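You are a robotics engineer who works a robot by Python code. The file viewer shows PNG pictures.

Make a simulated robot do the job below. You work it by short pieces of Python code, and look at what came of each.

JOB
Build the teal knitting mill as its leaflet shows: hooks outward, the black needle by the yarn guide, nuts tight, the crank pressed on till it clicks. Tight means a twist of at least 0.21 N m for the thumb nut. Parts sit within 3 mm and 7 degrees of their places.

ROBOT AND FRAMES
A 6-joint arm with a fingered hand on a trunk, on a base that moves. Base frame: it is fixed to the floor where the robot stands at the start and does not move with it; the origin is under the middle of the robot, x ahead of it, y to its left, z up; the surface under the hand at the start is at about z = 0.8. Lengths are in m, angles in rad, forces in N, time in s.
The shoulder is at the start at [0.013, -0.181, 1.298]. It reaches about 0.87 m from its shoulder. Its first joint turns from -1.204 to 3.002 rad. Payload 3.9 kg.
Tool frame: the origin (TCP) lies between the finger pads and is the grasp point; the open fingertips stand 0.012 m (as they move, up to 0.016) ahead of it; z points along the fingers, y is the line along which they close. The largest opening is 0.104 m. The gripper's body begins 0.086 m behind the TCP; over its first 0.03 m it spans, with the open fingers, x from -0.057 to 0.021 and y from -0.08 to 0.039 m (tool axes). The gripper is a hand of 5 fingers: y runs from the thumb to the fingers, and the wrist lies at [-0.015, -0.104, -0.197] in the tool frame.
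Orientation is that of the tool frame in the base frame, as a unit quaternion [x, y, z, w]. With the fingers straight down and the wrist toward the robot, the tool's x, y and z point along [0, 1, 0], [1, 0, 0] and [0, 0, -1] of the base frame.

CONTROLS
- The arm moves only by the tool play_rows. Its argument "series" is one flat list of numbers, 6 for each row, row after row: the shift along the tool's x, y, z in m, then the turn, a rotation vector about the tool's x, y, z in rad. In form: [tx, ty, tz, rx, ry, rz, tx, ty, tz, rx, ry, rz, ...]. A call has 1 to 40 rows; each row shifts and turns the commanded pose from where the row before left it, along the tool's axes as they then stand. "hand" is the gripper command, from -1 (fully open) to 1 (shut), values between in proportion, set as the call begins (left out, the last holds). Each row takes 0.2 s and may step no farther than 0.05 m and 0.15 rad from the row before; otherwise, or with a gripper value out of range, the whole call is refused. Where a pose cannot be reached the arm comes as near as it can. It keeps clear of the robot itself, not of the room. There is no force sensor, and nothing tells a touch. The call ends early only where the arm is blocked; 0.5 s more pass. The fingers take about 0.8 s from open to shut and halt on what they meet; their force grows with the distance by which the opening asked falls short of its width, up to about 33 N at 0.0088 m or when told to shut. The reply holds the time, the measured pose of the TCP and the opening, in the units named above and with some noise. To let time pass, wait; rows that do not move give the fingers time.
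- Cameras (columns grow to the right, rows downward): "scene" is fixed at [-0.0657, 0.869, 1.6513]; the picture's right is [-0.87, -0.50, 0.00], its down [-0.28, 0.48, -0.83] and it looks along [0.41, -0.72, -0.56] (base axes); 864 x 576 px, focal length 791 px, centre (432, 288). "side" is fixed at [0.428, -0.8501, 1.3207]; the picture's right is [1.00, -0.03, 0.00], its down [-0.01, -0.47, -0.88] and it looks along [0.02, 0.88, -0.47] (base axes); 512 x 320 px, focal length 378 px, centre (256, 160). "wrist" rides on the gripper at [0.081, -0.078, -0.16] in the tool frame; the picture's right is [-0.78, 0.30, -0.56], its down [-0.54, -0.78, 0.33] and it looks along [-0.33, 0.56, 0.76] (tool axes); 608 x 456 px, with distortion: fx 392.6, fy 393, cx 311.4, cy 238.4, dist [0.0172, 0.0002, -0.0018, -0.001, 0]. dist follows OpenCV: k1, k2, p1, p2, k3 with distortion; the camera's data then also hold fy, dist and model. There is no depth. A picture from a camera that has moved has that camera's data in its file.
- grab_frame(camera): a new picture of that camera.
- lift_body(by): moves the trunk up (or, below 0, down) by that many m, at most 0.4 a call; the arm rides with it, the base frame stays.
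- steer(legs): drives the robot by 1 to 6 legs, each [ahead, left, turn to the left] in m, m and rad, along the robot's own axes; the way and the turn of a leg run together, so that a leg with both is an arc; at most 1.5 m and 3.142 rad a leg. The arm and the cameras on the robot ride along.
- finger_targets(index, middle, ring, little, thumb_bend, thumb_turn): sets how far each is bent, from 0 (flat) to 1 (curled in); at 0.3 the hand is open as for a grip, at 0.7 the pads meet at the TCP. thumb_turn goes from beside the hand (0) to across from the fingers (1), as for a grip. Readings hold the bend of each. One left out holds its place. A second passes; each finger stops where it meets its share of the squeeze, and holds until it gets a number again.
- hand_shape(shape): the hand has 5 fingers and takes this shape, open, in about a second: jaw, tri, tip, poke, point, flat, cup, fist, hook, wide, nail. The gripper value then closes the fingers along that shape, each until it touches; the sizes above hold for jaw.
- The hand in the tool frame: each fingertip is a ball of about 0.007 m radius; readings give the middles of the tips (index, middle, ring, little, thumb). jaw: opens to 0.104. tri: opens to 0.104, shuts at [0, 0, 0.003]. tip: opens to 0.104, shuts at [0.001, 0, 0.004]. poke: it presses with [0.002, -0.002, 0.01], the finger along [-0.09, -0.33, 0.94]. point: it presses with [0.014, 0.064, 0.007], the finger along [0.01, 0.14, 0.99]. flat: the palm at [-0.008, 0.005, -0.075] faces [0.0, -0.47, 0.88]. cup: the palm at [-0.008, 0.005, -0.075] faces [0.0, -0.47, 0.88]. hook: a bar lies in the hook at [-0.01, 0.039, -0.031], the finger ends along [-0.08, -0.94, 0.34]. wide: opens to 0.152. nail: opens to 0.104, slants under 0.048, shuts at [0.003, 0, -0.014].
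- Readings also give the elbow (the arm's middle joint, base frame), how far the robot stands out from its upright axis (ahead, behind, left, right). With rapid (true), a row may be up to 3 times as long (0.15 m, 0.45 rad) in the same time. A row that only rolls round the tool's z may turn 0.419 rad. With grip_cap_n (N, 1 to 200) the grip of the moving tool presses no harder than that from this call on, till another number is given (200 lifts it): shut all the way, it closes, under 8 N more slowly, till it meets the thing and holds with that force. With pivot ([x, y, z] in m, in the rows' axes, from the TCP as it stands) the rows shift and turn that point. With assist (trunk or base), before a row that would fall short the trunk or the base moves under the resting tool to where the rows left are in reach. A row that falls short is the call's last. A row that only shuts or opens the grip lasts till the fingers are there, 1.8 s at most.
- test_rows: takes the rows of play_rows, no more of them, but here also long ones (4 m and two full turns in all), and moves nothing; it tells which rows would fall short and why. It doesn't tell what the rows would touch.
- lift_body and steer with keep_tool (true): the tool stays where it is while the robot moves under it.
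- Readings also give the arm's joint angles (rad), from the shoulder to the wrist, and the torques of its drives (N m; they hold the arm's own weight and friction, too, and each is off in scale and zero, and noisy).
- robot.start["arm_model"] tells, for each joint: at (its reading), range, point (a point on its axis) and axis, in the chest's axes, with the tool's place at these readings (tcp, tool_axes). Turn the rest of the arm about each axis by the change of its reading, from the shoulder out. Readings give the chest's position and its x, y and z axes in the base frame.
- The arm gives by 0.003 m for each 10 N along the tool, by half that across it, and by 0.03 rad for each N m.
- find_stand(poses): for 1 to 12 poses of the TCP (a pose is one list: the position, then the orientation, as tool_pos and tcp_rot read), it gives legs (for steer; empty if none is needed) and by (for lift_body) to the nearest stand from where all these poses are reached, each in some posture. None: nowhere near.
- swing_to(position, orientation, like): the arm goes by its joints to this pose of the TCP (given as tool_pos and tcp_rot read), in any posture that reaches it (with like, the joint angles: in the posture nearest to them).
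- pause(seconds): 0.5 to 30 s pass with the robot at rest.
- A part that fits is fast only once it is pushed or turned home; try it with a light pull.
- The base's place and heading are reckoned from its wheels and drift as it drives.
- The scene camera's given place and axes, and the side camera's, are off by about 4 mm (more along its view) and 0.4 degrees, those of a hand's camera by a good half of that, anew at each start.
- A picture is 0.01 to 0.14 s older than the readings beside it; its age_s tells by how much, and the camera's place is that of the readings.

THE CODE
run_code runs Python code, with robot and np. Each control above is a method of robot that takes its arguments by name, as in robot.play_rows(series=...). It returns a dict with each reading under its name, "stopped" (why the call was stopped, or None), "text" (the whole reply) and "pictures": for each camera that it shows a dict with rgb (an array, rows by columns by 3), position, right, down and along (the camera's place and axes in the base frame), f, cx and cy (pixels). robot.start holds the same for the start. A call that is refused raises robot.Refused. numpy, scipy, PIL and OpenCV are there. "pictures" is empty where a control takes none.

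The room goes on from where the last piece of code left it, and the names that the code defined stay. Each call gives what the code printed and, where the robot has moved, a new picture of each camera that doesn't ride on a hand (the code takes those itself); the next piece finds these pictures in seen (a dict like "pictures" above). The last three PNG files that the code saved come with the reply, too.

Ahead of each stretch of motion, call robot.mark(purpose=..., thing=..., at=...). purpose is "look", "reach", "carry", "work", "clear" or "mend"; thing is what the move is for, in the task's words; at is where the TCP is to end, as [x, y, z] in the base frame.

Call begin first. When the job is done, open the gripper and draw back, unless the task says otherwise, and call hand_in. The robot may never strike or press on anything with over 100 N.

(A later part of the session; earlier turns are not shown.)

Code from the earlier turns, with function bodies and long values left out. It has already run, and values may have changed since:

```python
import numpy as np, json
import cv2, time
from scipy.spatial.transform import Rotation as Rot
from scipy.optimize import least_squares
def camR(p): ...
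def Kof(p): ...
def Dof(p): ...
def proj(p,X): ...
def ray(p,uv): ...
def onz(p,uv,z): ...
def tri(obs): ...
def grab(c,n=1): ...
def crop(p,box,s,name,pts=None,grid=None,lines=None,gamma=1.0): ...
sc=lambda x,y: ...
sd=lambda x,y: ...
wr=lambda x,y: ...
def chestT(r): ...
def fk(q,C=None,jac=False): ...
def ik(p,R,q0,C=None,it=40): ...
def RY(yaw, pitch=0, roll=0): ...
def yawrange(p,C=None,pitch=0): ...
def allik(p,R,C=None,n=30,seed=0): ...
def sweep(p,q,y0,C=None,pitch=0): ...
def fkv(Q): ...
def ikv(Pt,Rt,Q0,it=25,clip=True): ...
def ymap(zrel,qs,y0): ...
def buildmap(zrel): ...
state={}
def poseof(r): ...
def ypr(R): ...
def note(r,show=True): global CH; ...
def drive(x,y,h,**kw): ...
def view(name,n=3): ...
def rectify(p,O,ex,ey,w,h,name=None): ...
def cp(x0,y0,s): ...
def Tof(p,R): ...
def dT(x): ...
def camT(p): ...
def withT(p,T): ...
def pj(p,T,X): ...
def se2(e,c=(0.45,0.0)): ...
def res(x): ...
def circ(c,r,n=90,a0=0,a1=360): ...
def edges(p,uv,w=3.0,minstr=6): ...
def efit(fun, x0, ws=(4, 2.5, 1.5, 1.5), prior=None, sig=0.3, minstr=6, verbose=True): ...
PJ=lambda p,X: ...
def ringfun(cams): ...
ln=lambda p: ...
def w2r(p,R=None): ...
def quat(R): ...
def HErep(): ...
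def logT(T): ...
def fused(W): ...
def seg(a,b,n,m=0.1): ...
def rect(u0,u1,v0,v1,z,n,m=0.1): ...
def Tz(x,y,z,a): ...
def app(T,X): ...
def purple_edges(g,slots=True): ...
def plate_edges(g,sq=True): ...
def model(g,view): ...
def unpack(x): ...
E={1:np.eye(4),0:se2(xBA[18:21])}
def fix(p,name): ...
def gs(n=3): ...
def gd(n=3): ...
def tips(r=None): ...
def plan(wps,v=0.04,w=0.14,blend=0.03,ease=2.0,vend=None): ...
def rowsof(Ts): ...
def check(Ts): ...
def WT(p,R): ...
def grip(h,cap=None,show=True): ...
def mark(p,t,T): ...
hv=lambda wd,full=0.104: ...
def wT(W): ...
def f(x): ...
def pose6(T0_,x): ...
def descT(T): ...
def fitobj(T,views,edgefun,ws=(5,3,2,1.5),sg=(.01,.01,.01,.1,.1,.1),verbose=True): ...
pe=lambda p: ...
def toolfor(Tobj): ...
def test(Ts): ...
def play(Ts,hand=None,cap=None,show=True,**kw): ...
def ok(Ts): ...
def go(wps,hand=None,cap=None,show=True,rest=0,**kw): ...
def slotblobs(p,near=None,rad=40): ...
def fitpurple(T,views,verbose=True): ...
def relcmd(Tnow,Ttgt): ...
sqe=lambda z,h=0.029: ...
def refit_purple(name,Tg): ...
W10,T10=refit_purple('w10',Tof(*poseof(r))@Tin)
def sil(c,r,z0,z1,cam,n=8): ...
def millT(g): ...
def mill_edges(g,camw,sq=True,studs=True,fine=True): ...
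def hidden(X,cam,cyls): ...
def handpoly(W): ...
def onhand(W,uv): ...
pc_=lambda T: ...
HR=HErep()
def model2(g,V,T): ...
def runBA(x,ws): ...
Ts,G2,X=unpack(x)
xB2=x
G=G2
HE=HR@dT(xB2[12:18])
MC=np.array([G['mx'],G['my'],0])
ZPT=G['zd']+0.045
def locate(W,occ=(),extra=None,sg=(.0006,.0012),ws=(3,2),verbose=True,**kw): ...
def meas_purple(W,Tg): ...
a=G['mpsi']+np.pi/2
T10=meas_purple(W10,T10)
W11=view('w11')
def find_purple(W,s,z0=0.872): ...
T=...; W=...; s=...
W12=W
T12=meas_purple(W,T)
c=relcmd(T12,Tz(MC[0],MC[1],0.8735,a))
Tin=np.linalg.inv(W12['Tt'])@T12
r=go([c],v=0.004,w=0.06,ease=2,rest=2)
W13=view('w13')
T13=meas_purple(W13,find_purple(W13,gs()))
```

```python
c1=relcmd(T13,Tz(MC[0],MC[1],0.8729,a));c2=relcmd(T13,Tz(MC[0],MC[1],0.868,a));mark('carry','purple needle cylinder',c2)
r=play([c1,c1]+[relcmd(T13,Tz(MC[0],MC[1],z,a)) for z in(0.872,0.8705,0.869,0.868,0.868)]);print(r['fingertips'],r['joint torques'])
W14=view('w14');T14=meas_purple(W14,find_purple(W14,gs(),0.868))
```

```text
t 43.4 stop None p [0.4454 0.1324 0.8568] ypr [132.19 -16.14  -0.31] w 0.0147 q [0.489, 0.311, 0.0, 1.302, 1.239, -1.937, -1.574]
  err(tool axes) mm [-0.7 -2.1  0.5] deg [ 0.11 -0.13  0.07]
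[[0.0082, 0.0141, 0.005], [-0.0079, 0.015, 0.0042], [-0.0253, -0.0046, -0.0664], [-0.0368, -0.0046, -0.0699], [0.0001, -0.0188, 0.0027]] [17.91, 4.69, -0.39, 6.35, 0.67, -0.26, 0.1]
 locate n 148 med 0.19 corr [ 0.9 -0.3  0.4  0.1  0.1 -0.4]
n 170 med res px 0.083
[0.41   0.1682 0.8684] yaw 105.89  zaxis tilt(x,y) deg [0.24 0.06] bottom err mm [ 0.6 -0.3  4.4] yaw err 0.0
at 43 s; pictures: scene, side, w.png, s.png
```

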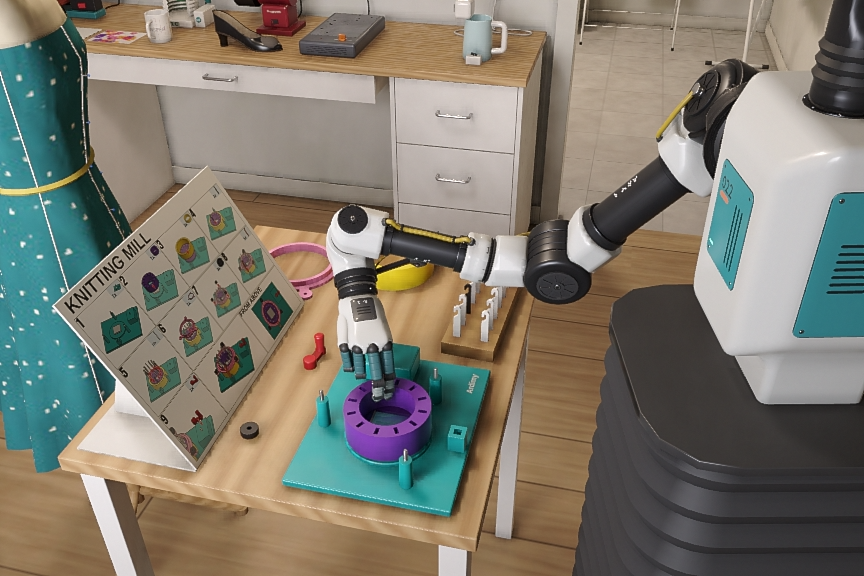

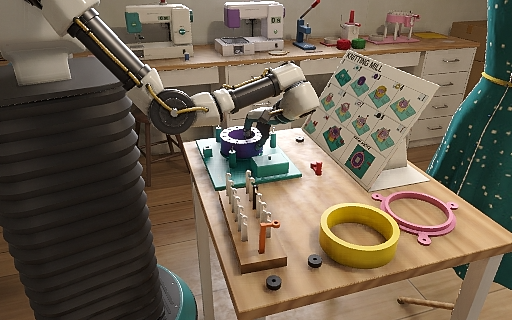

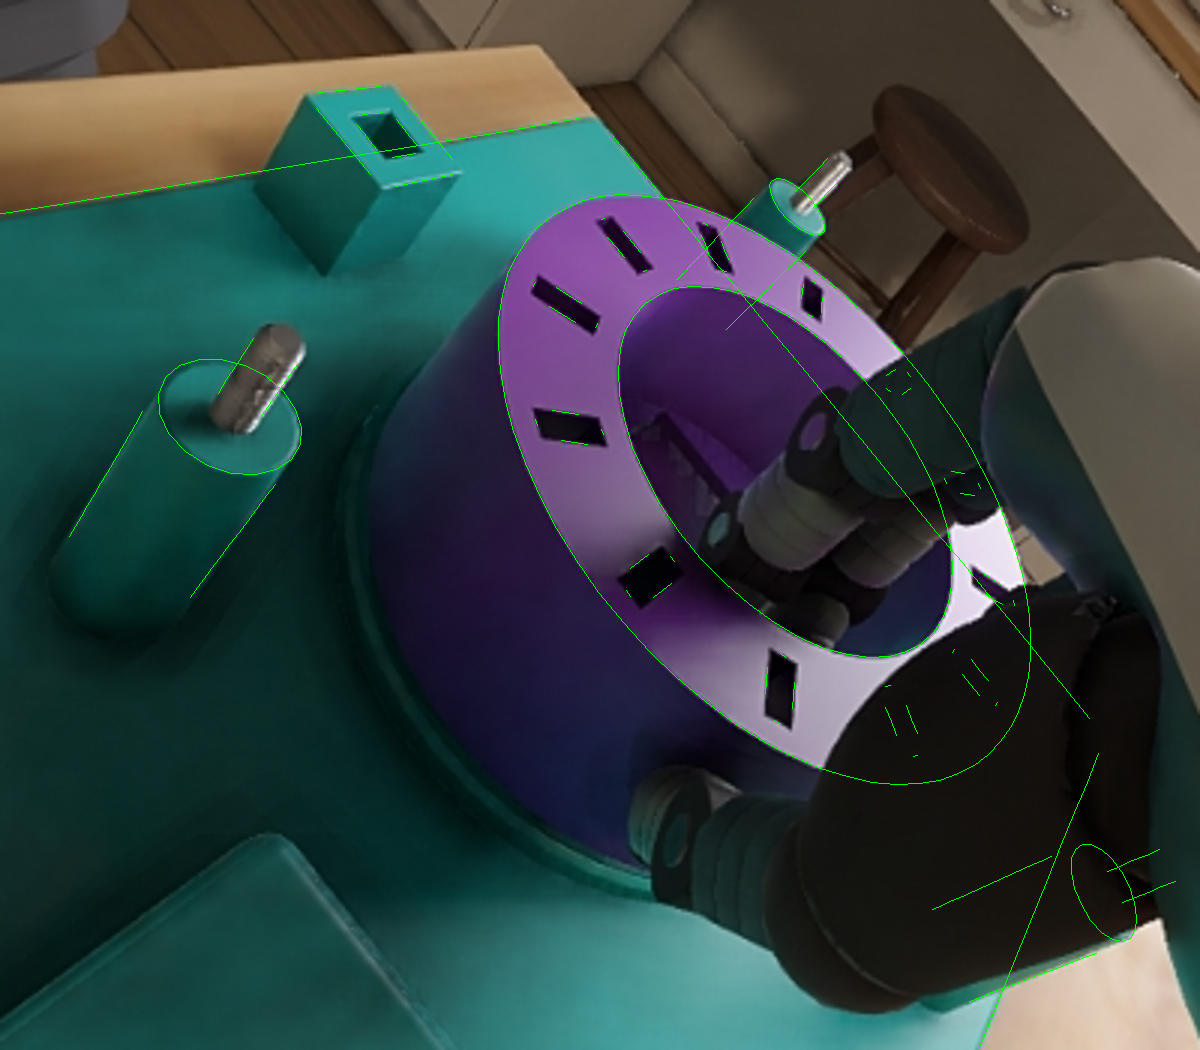

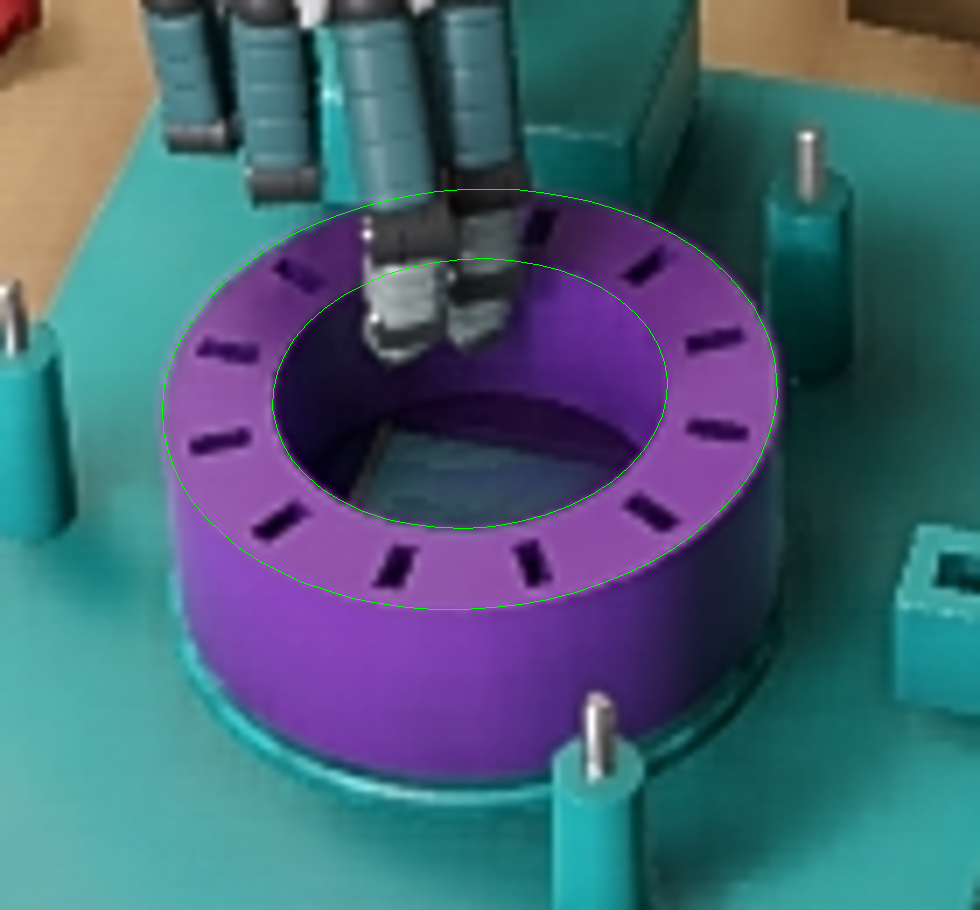

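```python
c=state['cmd'].copy();tq0=state['r']['joint torques']
def up(dz,T=None):
    T=(state['cmd'] if T is None else T).copy();T[2,3]+=dz;return T
r=go([up(-0.005)],v=0.0025,ease=1)
mark('clear','purple needle cylinder',up(0.06))
r=grip(hv(0.04));print(tq0,r['joint torques'])
yw=42;Rg=RY(yw,-13);cdir=np.array([np.cos(np.radians(yw)),np.sin(np.radians(yw)),0])
pg=np.array([G['yx'],G['yy'],G['pz']-0.006])-0.0715*cdir
wps=[up(0.055),WT([0.52,0.0,0.94],RY(85,-13)),WT(pg+[0,0.02,0.085],Rg),WT(pg+[0,0,0.035],Rg)]
Ts_=plan(wps,v=[0.025,0.04,0.04,0.025]);print(len(Ts_),ok(Ts_+[WT(pg,Rg)]),check(Ts_+[WT(pg,Rg)]))
r=play(Ts_[:3]) if False else None
```

```text
t 44.2 stop None p [0.4446 0.1313 0.8544] ypr [132.31 -15.99  -0.4 ] w 0.0147 q [0.49, 0.309, 0.0, 1.288, 1.23, -1.934, -1.587]
  err(tool axes) mm [ 0.7 -1.6 -2. ] deg [ 0.26 -0.18 -0.05]
t 45.8 stop None p [0.4456 0.1314 0.8534] ypr [132.19 -16.25  -0.36] w 0.04 q [0.492, 0.307, 0.0, 1.278, 1.232, -1.932, -1.592]
  err(tool axes) mm [-0.1 -2.4 -1.3] deg [ 0.   -0.17  0.06]
  bend [0.54, 0.54, 0.96, 0.96, 0.54, 1.0] tips [[0.0079, 0.0278, 0.0042], [-0.008, 0.0272, 0.0044], [-0.025, -0.0061, -0.0566], [-0.0365, -0.0081, -0.0618], [-0.0003, -0.0285, 0.0032]]
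[17.91, 4.69, -0.39, 6.35, 0.67, -0.26, 0.1] [16.09, 4.15, -0.49, 5.76, 0.33, -0.32, 0.11]
20 None (np.float64(0.0001), np.float64(0.04), np.float64(0.19), array([ 0.05,  1.09,  0.  ,  0.88,  2.03, -0.85, -1.29]))
at 46 s; pictures: scene, side
```

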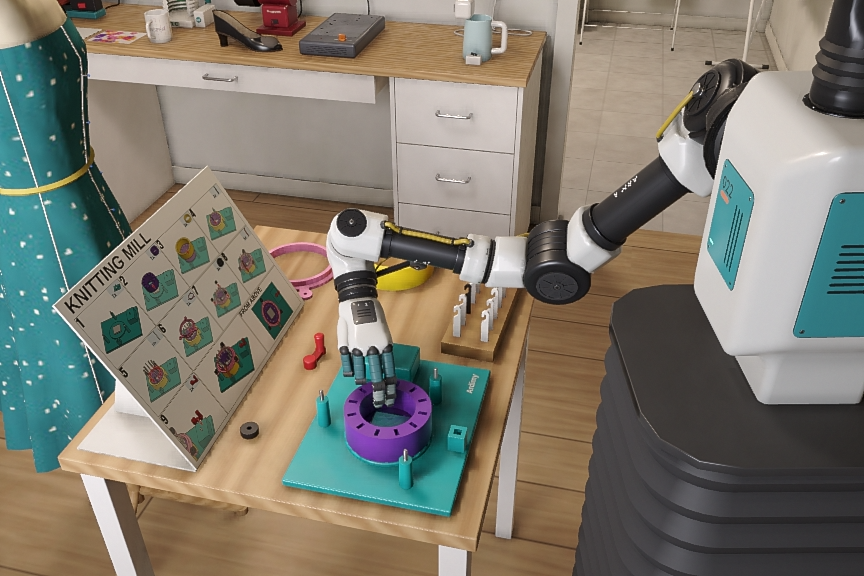

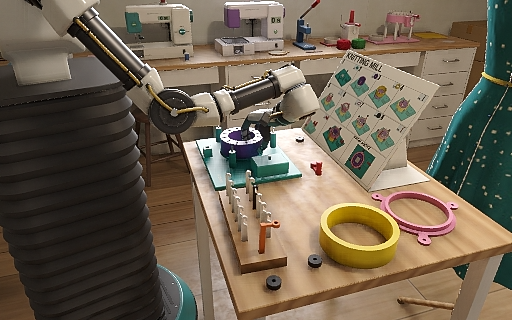

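```python
W15=view('w15');TP=meas_purple(W15,Tz(MC[0],MC[1],ZPT,a))
mark('reach','yellow ring',pg)
r=play(Ts_+[Ts_[-1]],hand=hv(0.034))
def ye(p): return [circ((0,0,0),G['yRo'],90),circ((0,0,0),G['yRi'],80)]
W16=view('w16');s=gs();d=gd();W16c=withT(W16,wT(W16))
Ty=fitobj(Tz(G['yx'],G['yy'],G['pz'],0),[W16c,s,d],ye,sg=(.01,.01,.01,.1,.1,.001));print(descT(Ty))
crop(W16c,(0,0,608,456),2,'w.png',lines=[PJ(W16c,app(Ty,e)) for e in ye(0)],pts=PJ(W16c,tips()))
```

```text
locate n 143 med 0.18 corr [ 0.7 -0.5  0.6  0.4 -0.  -0.2]
n 181 med res px 0.083
[0.4098 0.168  0.8655] yaw 105.96  zaxis tilt(x,y) deg [-0.08 -0.19] bottom err mm [ 0.6 -0.3  1.5] yaw err 0.07
t 50.8 stop None p [ 0.5997 -0.2869  0.8762] ypr [ 4.177e+01 -1.295e+01  1.000e-02] w 0.0338 q [-0.147, 1.239, 0.0, 1.065, 2.194, -0.731, -1.199]
  err(tool axes) mm [-1.4 -0.3 -1.9] deg [ 0.05 -0.04  0.22]
n 427 med res px 0.144
[ 0.6522 -0.2376  0.8455] yaw -0.00  zaxis tilt(x,y) deg [-0.32 -0.02]
at 51 s; pictures: scene, side, s.png, w.png
```

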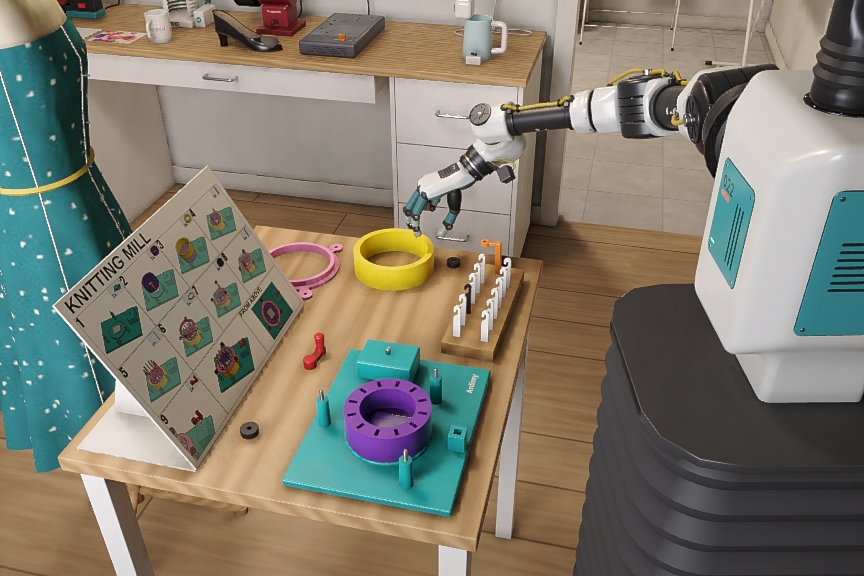

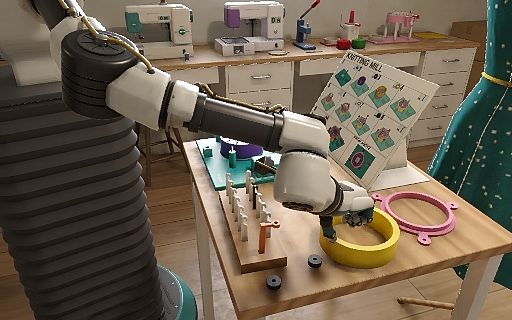

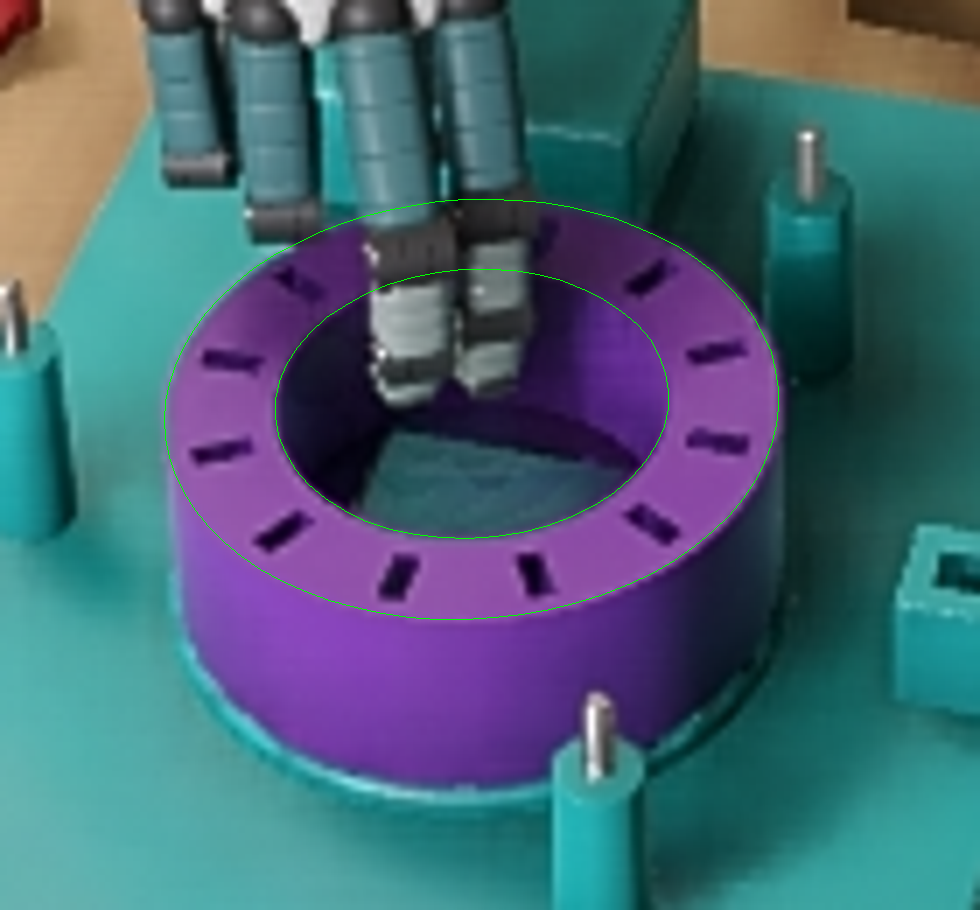

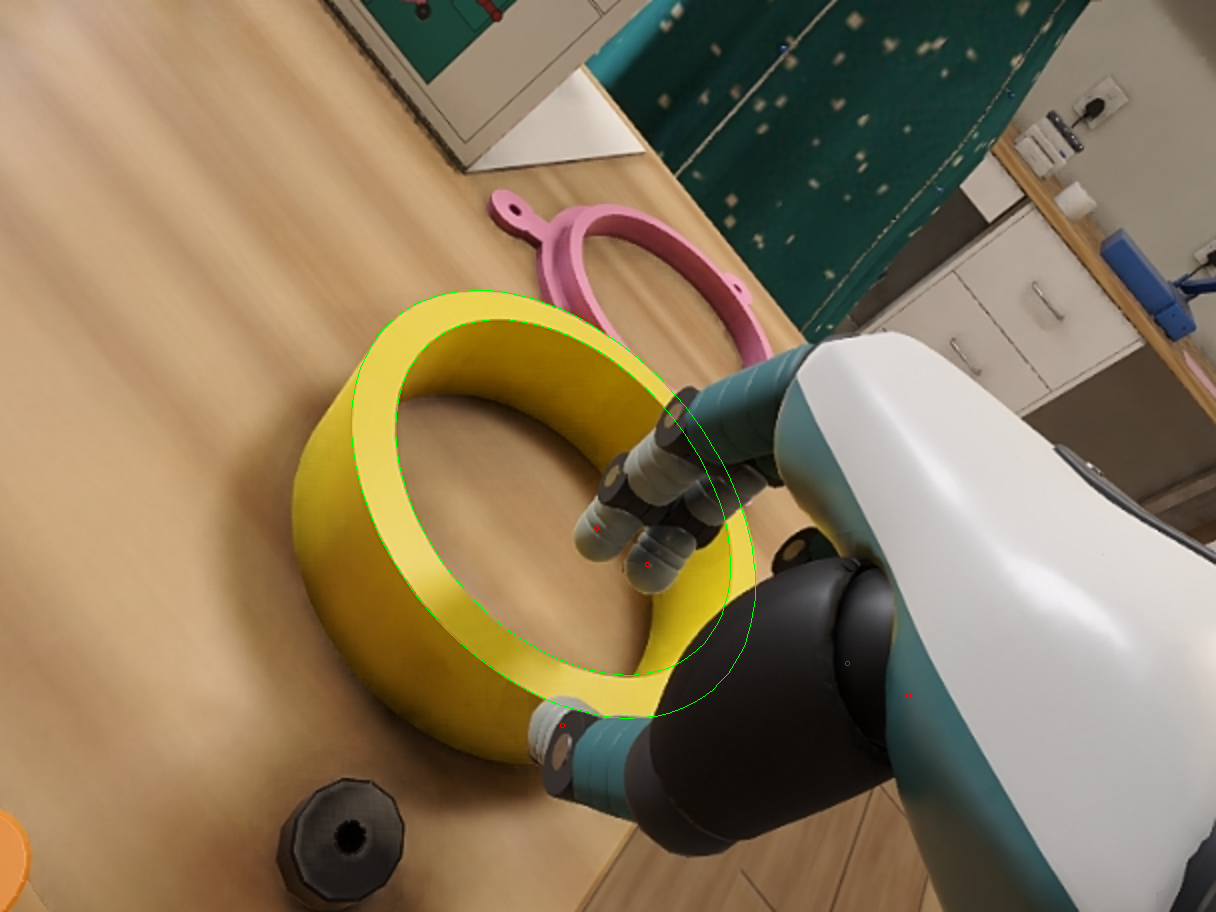

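```python
def sync(W,g=0.7):
    Tm=np.linalg.inv(E[state['stand']])@W['Tt'] if 'Tt' in W else fused(W)
    state['cmd']=state['cmd']@dT(g*logT(np.linalg.inv(state['cmd'])@Tm))
sync(W16)
r=go([WT(pg,Rg)],v=0.016,ease=1.5)
r=grip(1.0,14)
mark('carry','yellow ring',pg+[0,0,0.05])
r=go([WT(pg+[0,0.005,0.05],Rg)],v=0.018,rest=1);print(r['fingertips'],r['gripper_width'])
Tin=np.linalg.inv(WT(pg,Rg))@Ty
W17=view('w17');s=gs();d=gd();W17c=withT(W17,wT(W17))
def ycloud(p):
    img=cv2.cvtColor(p['rgb'],cv2.COLOR_RGB2HSV);return img
Ty2=fitobj(fused(W17)@Tin,[W17c,s],ye,ws=(12,8,6,4,3,2,1.5),sg=(.01,.01,.01,.1,.1,.001));print(descT(fused(W17)@Tin),descT(Ty2))
crop(W17c,(0,0,608,456),2,'w.png',lines=[PJ(W17c,app(Ty2,e)) for e in ye(0)],pts=PJ(W17c,tips()))
crop(s,(320,160,480,310),6,'s.png',lines=[PJ(s,app(Ty2,e)) for e in ye(0)])
```

```text
t 52.0 stop None p [ 0.6004 -0.2853  0.8389] ypr [ 41.76 -13.06   0.06] w 0.0338 q [-0.002, 1.11, 0.0, 0.941, 2.051, -0.803, -1.251]
  err(tool axes) mm [-0.7  0.7  0.7] deg [-0.06  0.01  0.23]
t 54.0 stop None p [ 0.6008 -0.2843  0.8382] ypr [ 4.177e+01 -1.295e+01  1.000e-02] w 0.0068 q [-0.002, 1.108, 0.0, 0.942, 2.047, -0.801, -1.25]
  err(tool axes) mm [-0.2  1.5  1.6] deg [ 0.05 -0.04  0.22]
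  bend [0.68, 0.68, 0.99, 1.0, 0.67, 1.0] tips [[0.0091, 0.0094, 0.0035], [-0.0081, 0.0095, 0.0033], [-0.0246, -0.007, -0.061], [-0.036, -0.0085, -0.0664], [0.0001, -0.0104, 0.0027]]
t 55.7 stop None p [ 0.5989 -0.2794  0.8895] ypr [ 4.202e+01 -1.306e+01  3.000e-02] w 0.0059 q [-0.227, 1.307, 0.0, 1.14, 2.269, -0.67, -1.178]
  err(tool axes) mm [1.  0.3 0. ] deg [-0.06  0.03 -0.02]
[[0.0084, 0.0111, 0.0055], [-0.0081, 0.0106, 0.0053], [-0.0255, -0.0044, -0.0655], [-0.0368, -0.0057, -0.0703], [0.0002, -0.0107, 0.0028]] 0.0059
n 152 med res px 0.447
[ 0.6521 -0.2323  0.8954] yaw 0.04  zaxis tilt(x,y) deg [-0.35 -0.02] [ 0.6579 -0.2204  0.8885] yaw 0.08  zaxis tilt(x,y) deg [-2.95  1.57]
at 56 s; pictures: scene, side, w.png, s.png
```

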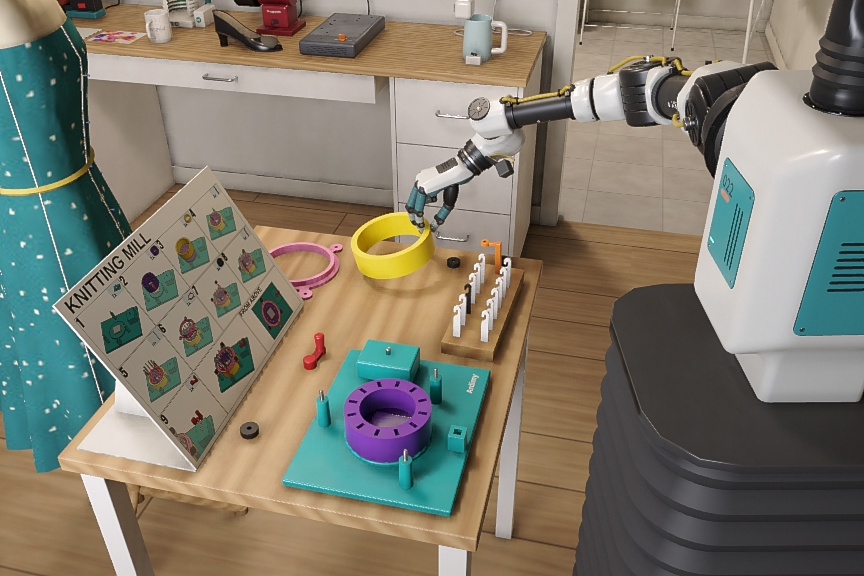

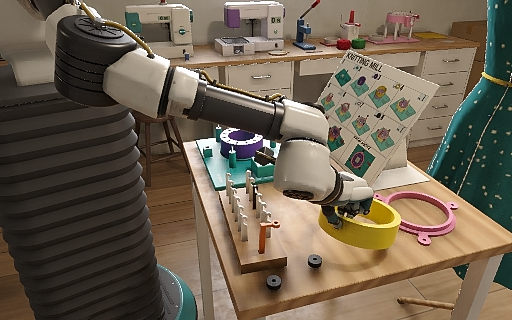

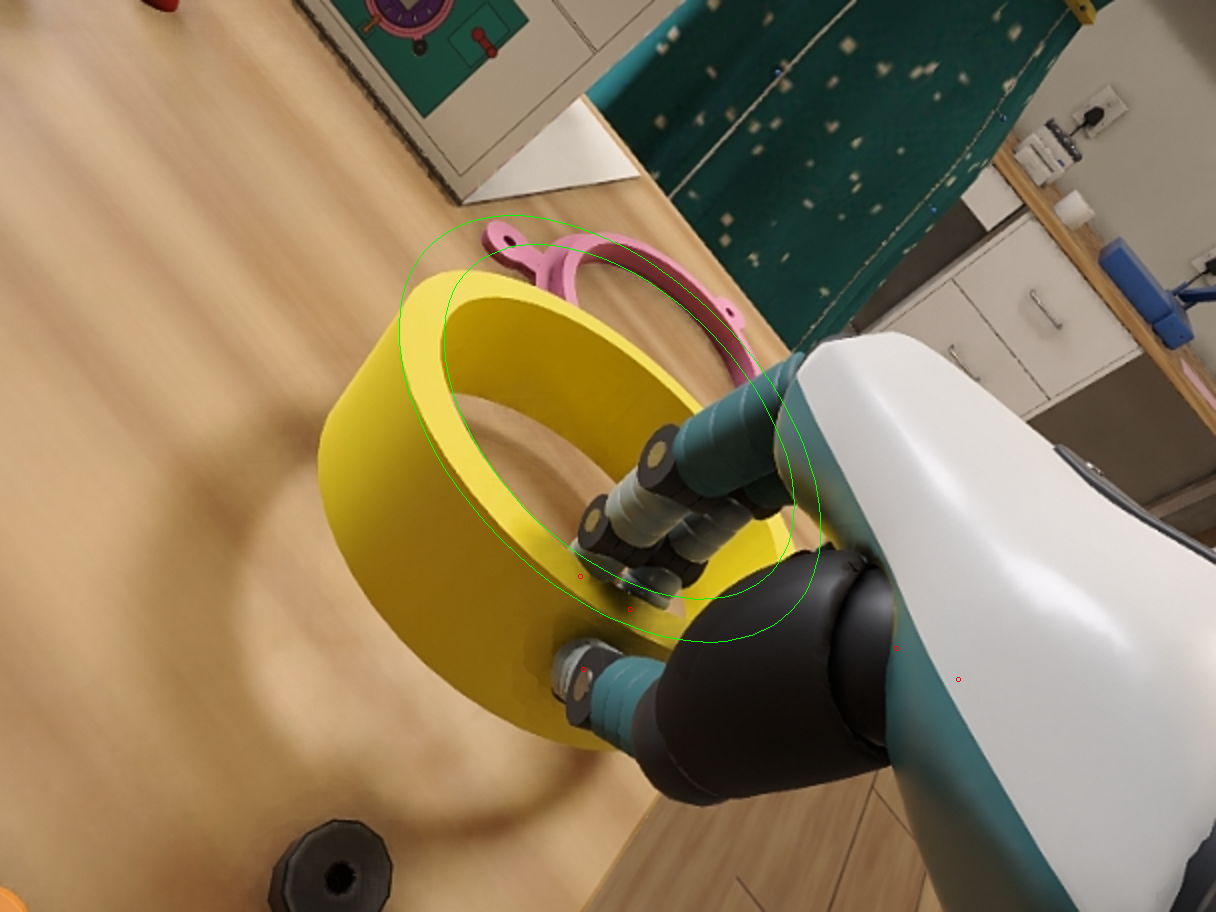

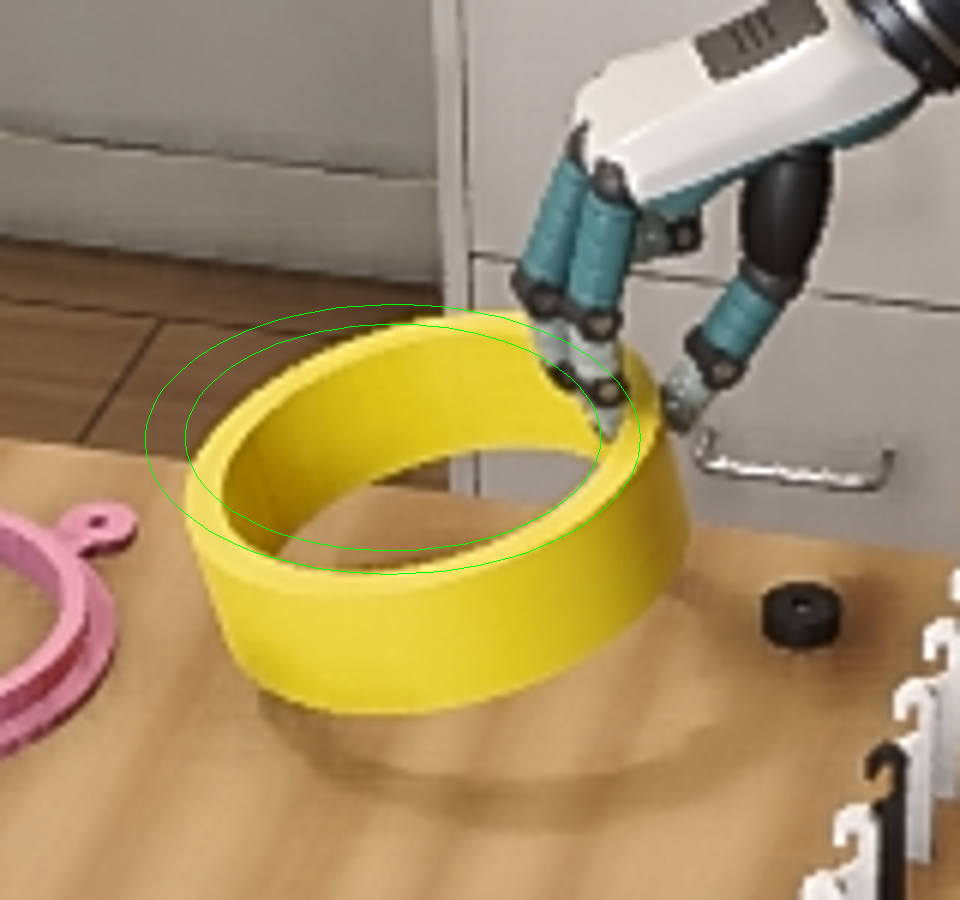

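```python
from scipy.ndimage import gaussian_filter
def gradimg(p,sig):
    img=p['rgb'].astype(np.float32);gx=np.stack([gaussian_filter(img[...,c],sig,order=(0,1)) for c in range(3)],-1);gy=np.stack([gaussian_filter(img[...,c],sig,order=(1,0)) for c in range(3)],-1)
    return gx*sig,gy*sig
def escore(p,gr,es,T):
    uv=[PJ(p,app(T,e)) for e in es];t=np.concatenate([np.gradient(u,axis=0) for u in uv]);uv=np.concatenate(uv);t/=np.linalg.norm(t,axis=1)[:,None]+1e-9
    h,w=gr[0].shape[:2];i=np.clip(np.round(uv).astype(int),0,[w-1,h-1])
    g=np.linalg.norm(-gr[0][i[:,1],i[:,0]]*t[:,1:2]+gr[1][i[:,1],i[:,0]]*t[:,0:1],axis=1)
    if p['name'][0]=='w':g=g*~onhand(p,uv)
    return np.minimum(g,14).mean()
def coarse(T,views,ef,piv,Raxes,rng,sig=(2.5,1.2)):
    GR=[gradimg(p,sig[0] if p['name'][0]=='w' else sig[1]) for p in views];ES=[ef(p) for p in views];out=[]
    for a1 in rng[0]:
        for a2 in rng[1]:
            for a3 in rng[2]:
                R=Raxes@Rot.from_euler('xyz',[a1,a2,a3],degrees=True).as_matrix()@Raxes.T;Tn=Tof(piv-R@piv,R)@T
                out.append((sum(escore(p,g,e,Tn) for p,g,e in zip(views,GR,ES)),(a1,a2,a3),Tn))
    out.sort(key=lambda o:-o[0]);print(' coarse',[(round(float(o[0]),1),tuple(map(int,o[1]))) for o in out[:3]]);return out[0][2]
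def handaxes(): return RY(ypr(poseof(state['r'])[1])[0])
Tg=coarse(fused(W17)@Tin,[W17c,s],ye,tips()[[0,1,4,4]].mean(0),handaxes(),[range(0,27,2),range(-8,9,2),range(-10,11,2)])
Ty2=fitobj(Tg,[W17c,s],ye,ws=(4,3,2,1.5),sg=(.01,.01,.01,.1,.1,.001));print(descT(Ty2));print(app(np.linalg.inv(Ty2),tips()).round(4))
crop(W17c,(0,0,608,456),2,'w.png',lines=[PJ(W17c,app(Ty2,e)) for e in ye(0)],pts=PJ(W17c,tips()))
crop(s,(320,160,480,310),6,'s.png',lines=[PJ(s,app(Ty2,e)) for e in ye(0)])
```

```text
coarse [(20.4, (12, 0, -2)), (20.1, (12, 2, -2)), (20.1, (12, 0, 0))]
n 280 med res px 0.149
[ 0.6533 -0.2291  0.8797] yaw 1.39  zaxis tilt(x,y) deg [8.83 8.69]
[[-0.0524 -0.0342 -0.0065]
 [-0.0422 -0.0471 -0.0067]
 [-0.0643 -0.0892  0.0505]
 [-0.0595 -0.1     0.0542]
 [-0.0631 -0.0538 -0.0136]]
at 56 s; pictures: w.png, s.png
```

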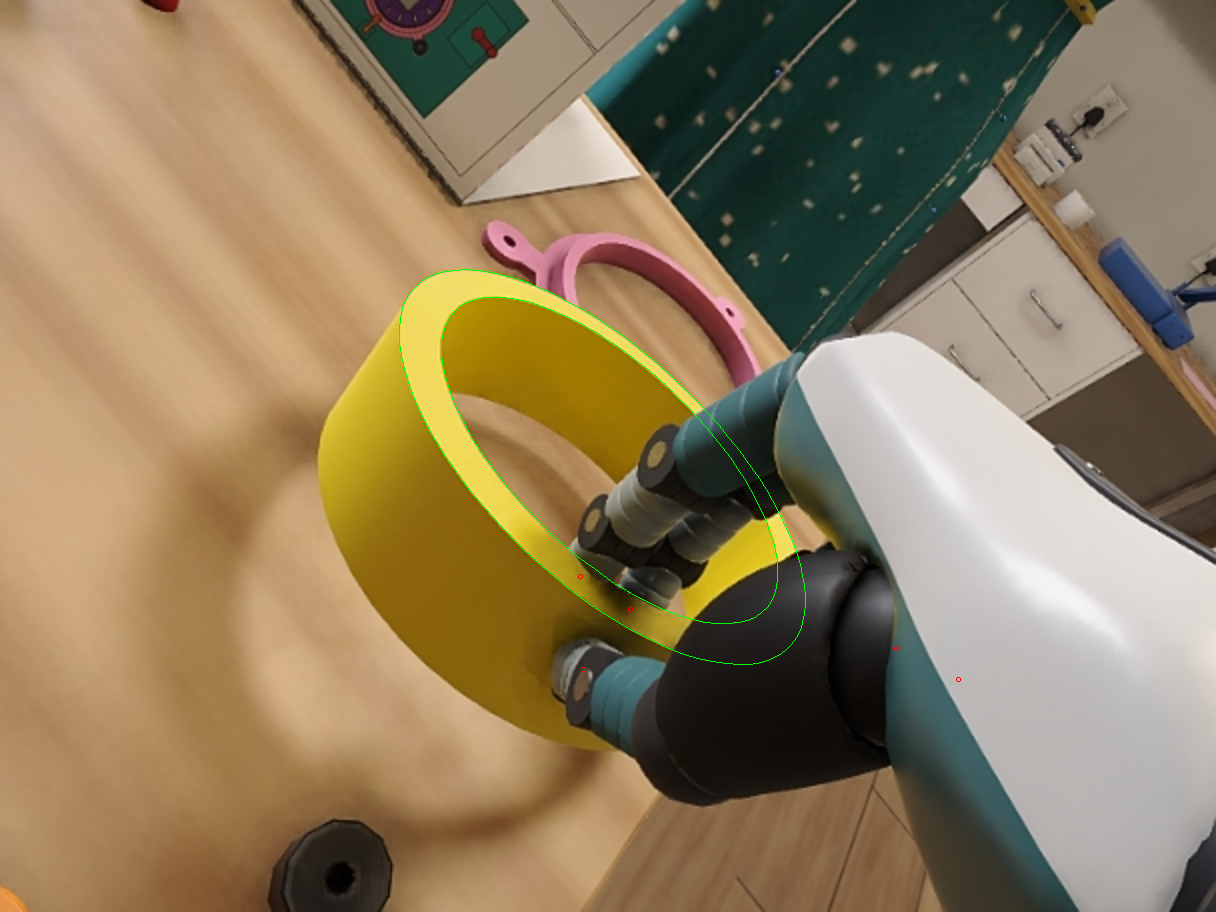

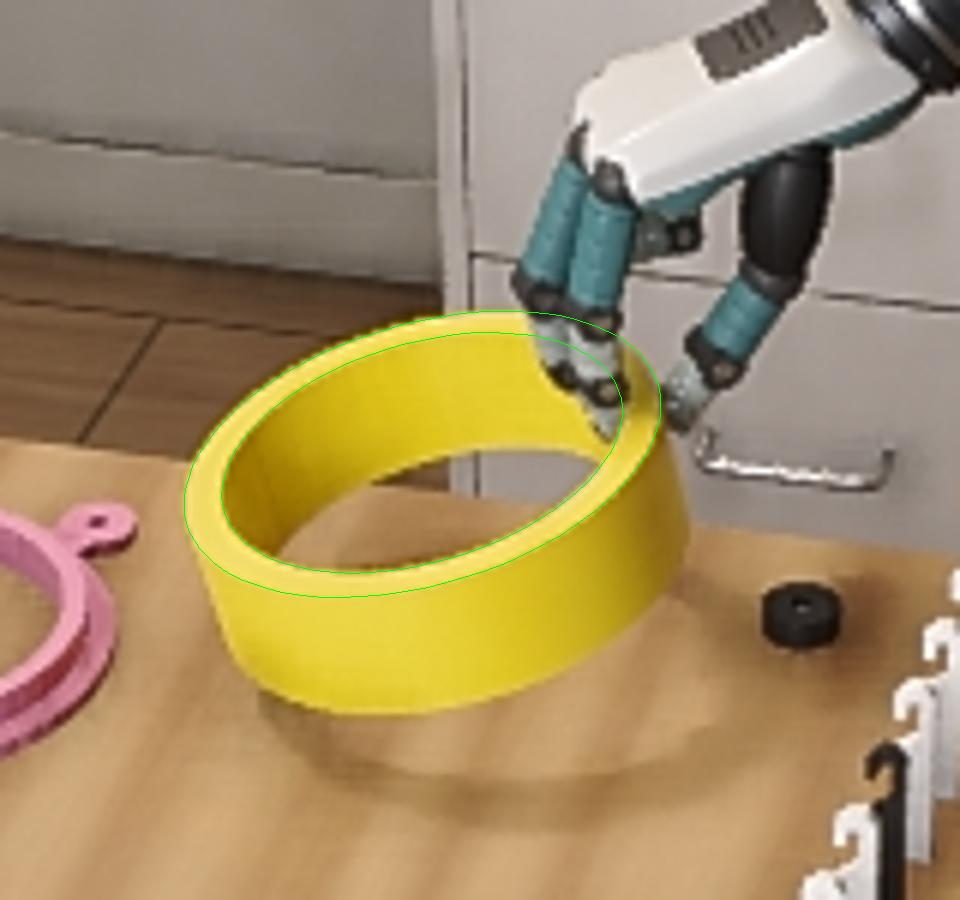

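```python
r=note(robot.pause(seconds=1.0));W18=view('w18');s=gs();W18c=withT(W18,wT(W18))
Ty3=fitobj(Ty2,[W18c,s],ye,ws=(4,3,2,1.5),sg=(.01,.01,.01,.1,.1,.001));print(descT(Ty3),r['fingertips'])
Tin=np.linalg.inv(fused(W18))@Ty3
print(ypr(toolfor(Tz(0.6,-0.2,0.93,0))[:3,:3]))
for rot in(55,65):
    an=np.radians(rot)
    wps=[toolfor(Tz(0.64,-0.19,0.94,0.1)),toolfor(Tz(0.55,0.04,0.945,an*0.75)),toolfor(Tz(MC[0]+0.01,MC[1]-0.01,0.945,an)),toolfor(Tz(MC[0],MC[1],0.925,an))]
    Ts_=plan(wps,v=[0.025,0.035,0.03,0.02],w=0.1,ease=2.5);full=Ts_+[toolfor(Tz(MC[0],MC[1],0.875,an))];print(rot,len(Ts_),ok(full),check(full),ypr(wps[-1][:3,:3]),full[-1][:3,3])
```

```text
t 56.7 stop None p [ 0.599  -0.2793  0.8897] ypr [ 4.202e+01 -1.306e+01  3.000e-02] w 0.0059 q [-0.227, 1.307, 0.0, 1.14, 2.269, -0.67, -1.178]
n 280 med res px 0.183
[ 0.6533 -0.2289  0.8798] yaw 1.40  zaxis tilt(x,y) deg [8.84 8.66] [[0.0084, 0.0111, 0.0055], [-0.0081, 0.0106, 0.0053], [-0.0255, -0.0044, -0.0655], [-0.0368, -0.0057, -0.0703], [0.0002, -0.0107, 0.0028]]
[ 39.78 -25.5    0.54]
55 18 row 4 (row 4: joint 4 at its end (1 is at the shoulder); short by 0.01 m and 0.017 rad; another posture of the arm reaches the last pose; with assist the robot looks for a place from which the rows are in reach) (np.float64(0.0927), np.float64(0.0), np.float64(0.29), array([-0.04,  0.66,  0.  ,  1.81,  1.62, -1.14, -1.14])) [ 94.78 -25.5    0.54] [0.41752862 0.09424474 0.86831655]
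65 19 row 4 (row 4: joint 4 at its end (1 is at the shoulder); short by 0.01 m and 0.035 rad; another posture of the arm reaches the last pose; with assist the robot looks for a place from which the rows are in reach) (np.float64(0.0601), np.float64(0.0), np.float64(0.28), array([ 0.12,  0.6 ,  0.  ,  1.63,  1.64, -1.4 , -1.28])) [104.78 -25.5    0.54] [0.43028944 0.09681523 0.86831655]
at 57 s; pictures: scene, side
```

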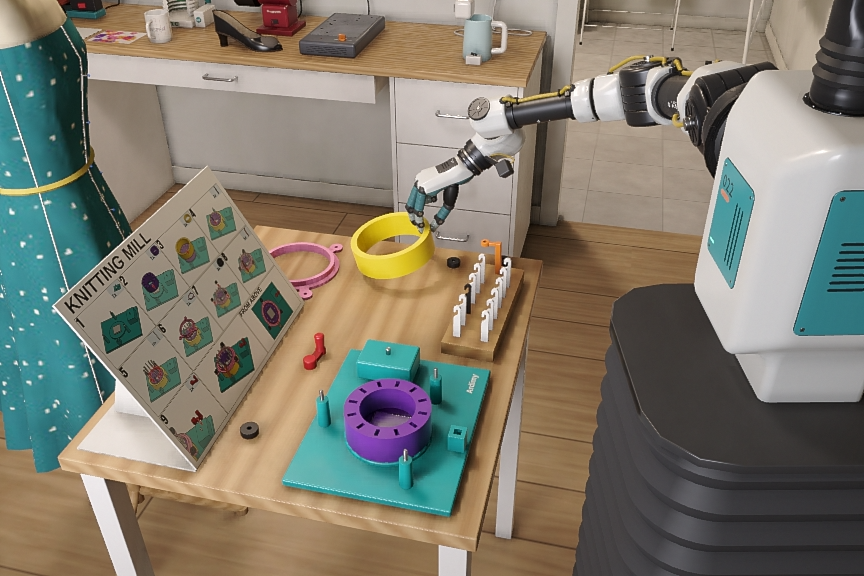

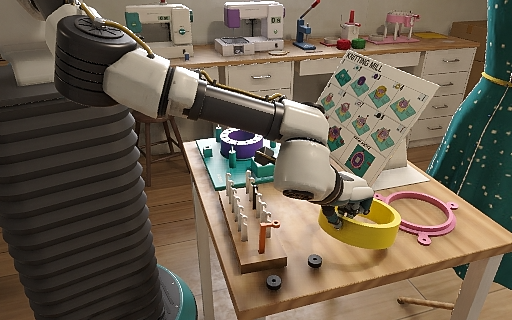

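```python
an=np.radians(65);Tend=toolfor(Tz(MC[0],MC[1],0.924,an))
wps=[WT([0.595,-0.22,0.94],RY(50,-12)),WT([0.52,-0.04,0.965],RY(80,-14)),up(0.022,Tend),Tend]
Ts_=plan(wps,v=[0.025,0.035,0.03,0.015],w=0.1,ease=2.5);full=Ts_+[toolfor(Tz(MC[0],MC[1],0.875,an))];print(len(Ts_),ok(full),check(full))
print([round(app(T@Tin,circ((0,0,-0.046),0.078,24))[:,2].min(),3) for T in Ts_]);print([(T@Tin)[:2,3].round(2).tolist() for T in Ts_])
assert not ok(full)
mark('carry','yellow ring',Tend)
r=play(Ts_+[Ts_[-1]]);print(r['fingertips'])
yc_=lambda T:[(T,0.08,-0.048,0.002)]
def meas_yellow(W,Tg):
    Wc=withT(W,wT(W));s=gs();d=gd()
    T=coarse(Tg,[Wc,s],ye,tips()[[0,1,4,4]].mean(0),handaxes(),[range(-6,7,2),range(-4,5,2),range(-8,9,2)])
    T=fitobj(T,[Wc,s],ye,ws=(4,3,2),sg=(.01,.01,.01,.1,.1,.001),verbose=False)
    Wl=locate(W,yc_(T)+pc_(TP),sq=False);T=fitobj(T,[Wl,s],ye,ws=(2,1.5),sg=(.01,.01,.01,.1,.1,.001))
    print(descT(T),'bottom err mm',((app(T,[0,0,-0.046])-[MC[0],MC[1],G['zp']])*1000).round(1))
    crop(Wl,(0,40,480,430),2.6,'w.png',lines=[PJ(Wl,app(T,e)) for e in ye(0)]+[PJ(Wl,e) for e in mill_edges(G,Wl['position'],False)[0]])
    crop(s,(310,320,470,490),6,'s.png',lines=[PJ(s,app(T,e)) for e in ye(0)])
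    return T
W19=view('w19');Ty4=meas_yellow(W19,fused(W19)@Tin)
```

```text
19 None (np.float64(0.0001), np.float64(0.41), np.float64(0.15), array([ 0.12,  0.6 ,  0.  ,  1.63,  1.64, -1.4 , -1.28]))
[np.float64(0.821), np.float64(0.83), np.float64(0.843), np.float64(0.856), np.float64(0.867), np.float64(0.873), np.float64(0.879), np.float64(0.884), np.float64(0.889), np.float64(0.893), np.float64(0.896), np.float64(0.897), np.float64(0.897), np.float64(0.898), np.float64(0.899), np.float64(0.896), np.float64(0.888), np.float64(0.881), np.float64(0.878)]
[[0.65, -0.22], [0.65, -0.21], [0.65, -0.19], [0.64, -0.17], [0.63, -0.14], [0.62, -0.11], [0.6, -0.08], [0.58, -0.05], [0.56, -0.01], [0.54, 0.02], [0.52, 0.05], [0.5, 0.07], [0.48, 0.1], [0.46, 0.12], [0.43, 0.14], [0.42, 0.16], [0.41, 0.17], [0.41, 0.17], [0.41, 0.17]]
t 61.6 stop None p [0.4299 0.0988 0.9154] ypr [104.68 -25.55   0.21] w 0.0046 q [0.11, 0.684, 0.0, 1.775, 1.698, -1.358, -1.148]
  err(tool axes) mm [-0.2  1.   2.6] deg [-0.05 -0.38  0.08]
[[0.0089, 0.0107, 0.0042], [-0.0083, 0.0098, 0.004], [-0.0255, -0.0044, -0.0655], [-0.0368, -0.0057, -0.0703], [0.0007, -0.0121, 0.0027]]
 coarse [(19.9, (0, -2, -2)), (19.9, (0, -2, 0)), (19.8, (0, -4, 0))]
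 locate n 114 med 0.25 corr [ 0.8 -1.   0.1  0.4 -0.1 -0.5]
n 275 med res px 0.105
[0.4088 0.1677 0.9211] yaw 66.80  zaxis tilt(x,y) deg [-2.27 -0.57] bottom err mm [ 1.4 -0.3 62.4]
at 62 s; pictures: scene, side, w.png, s.png
```

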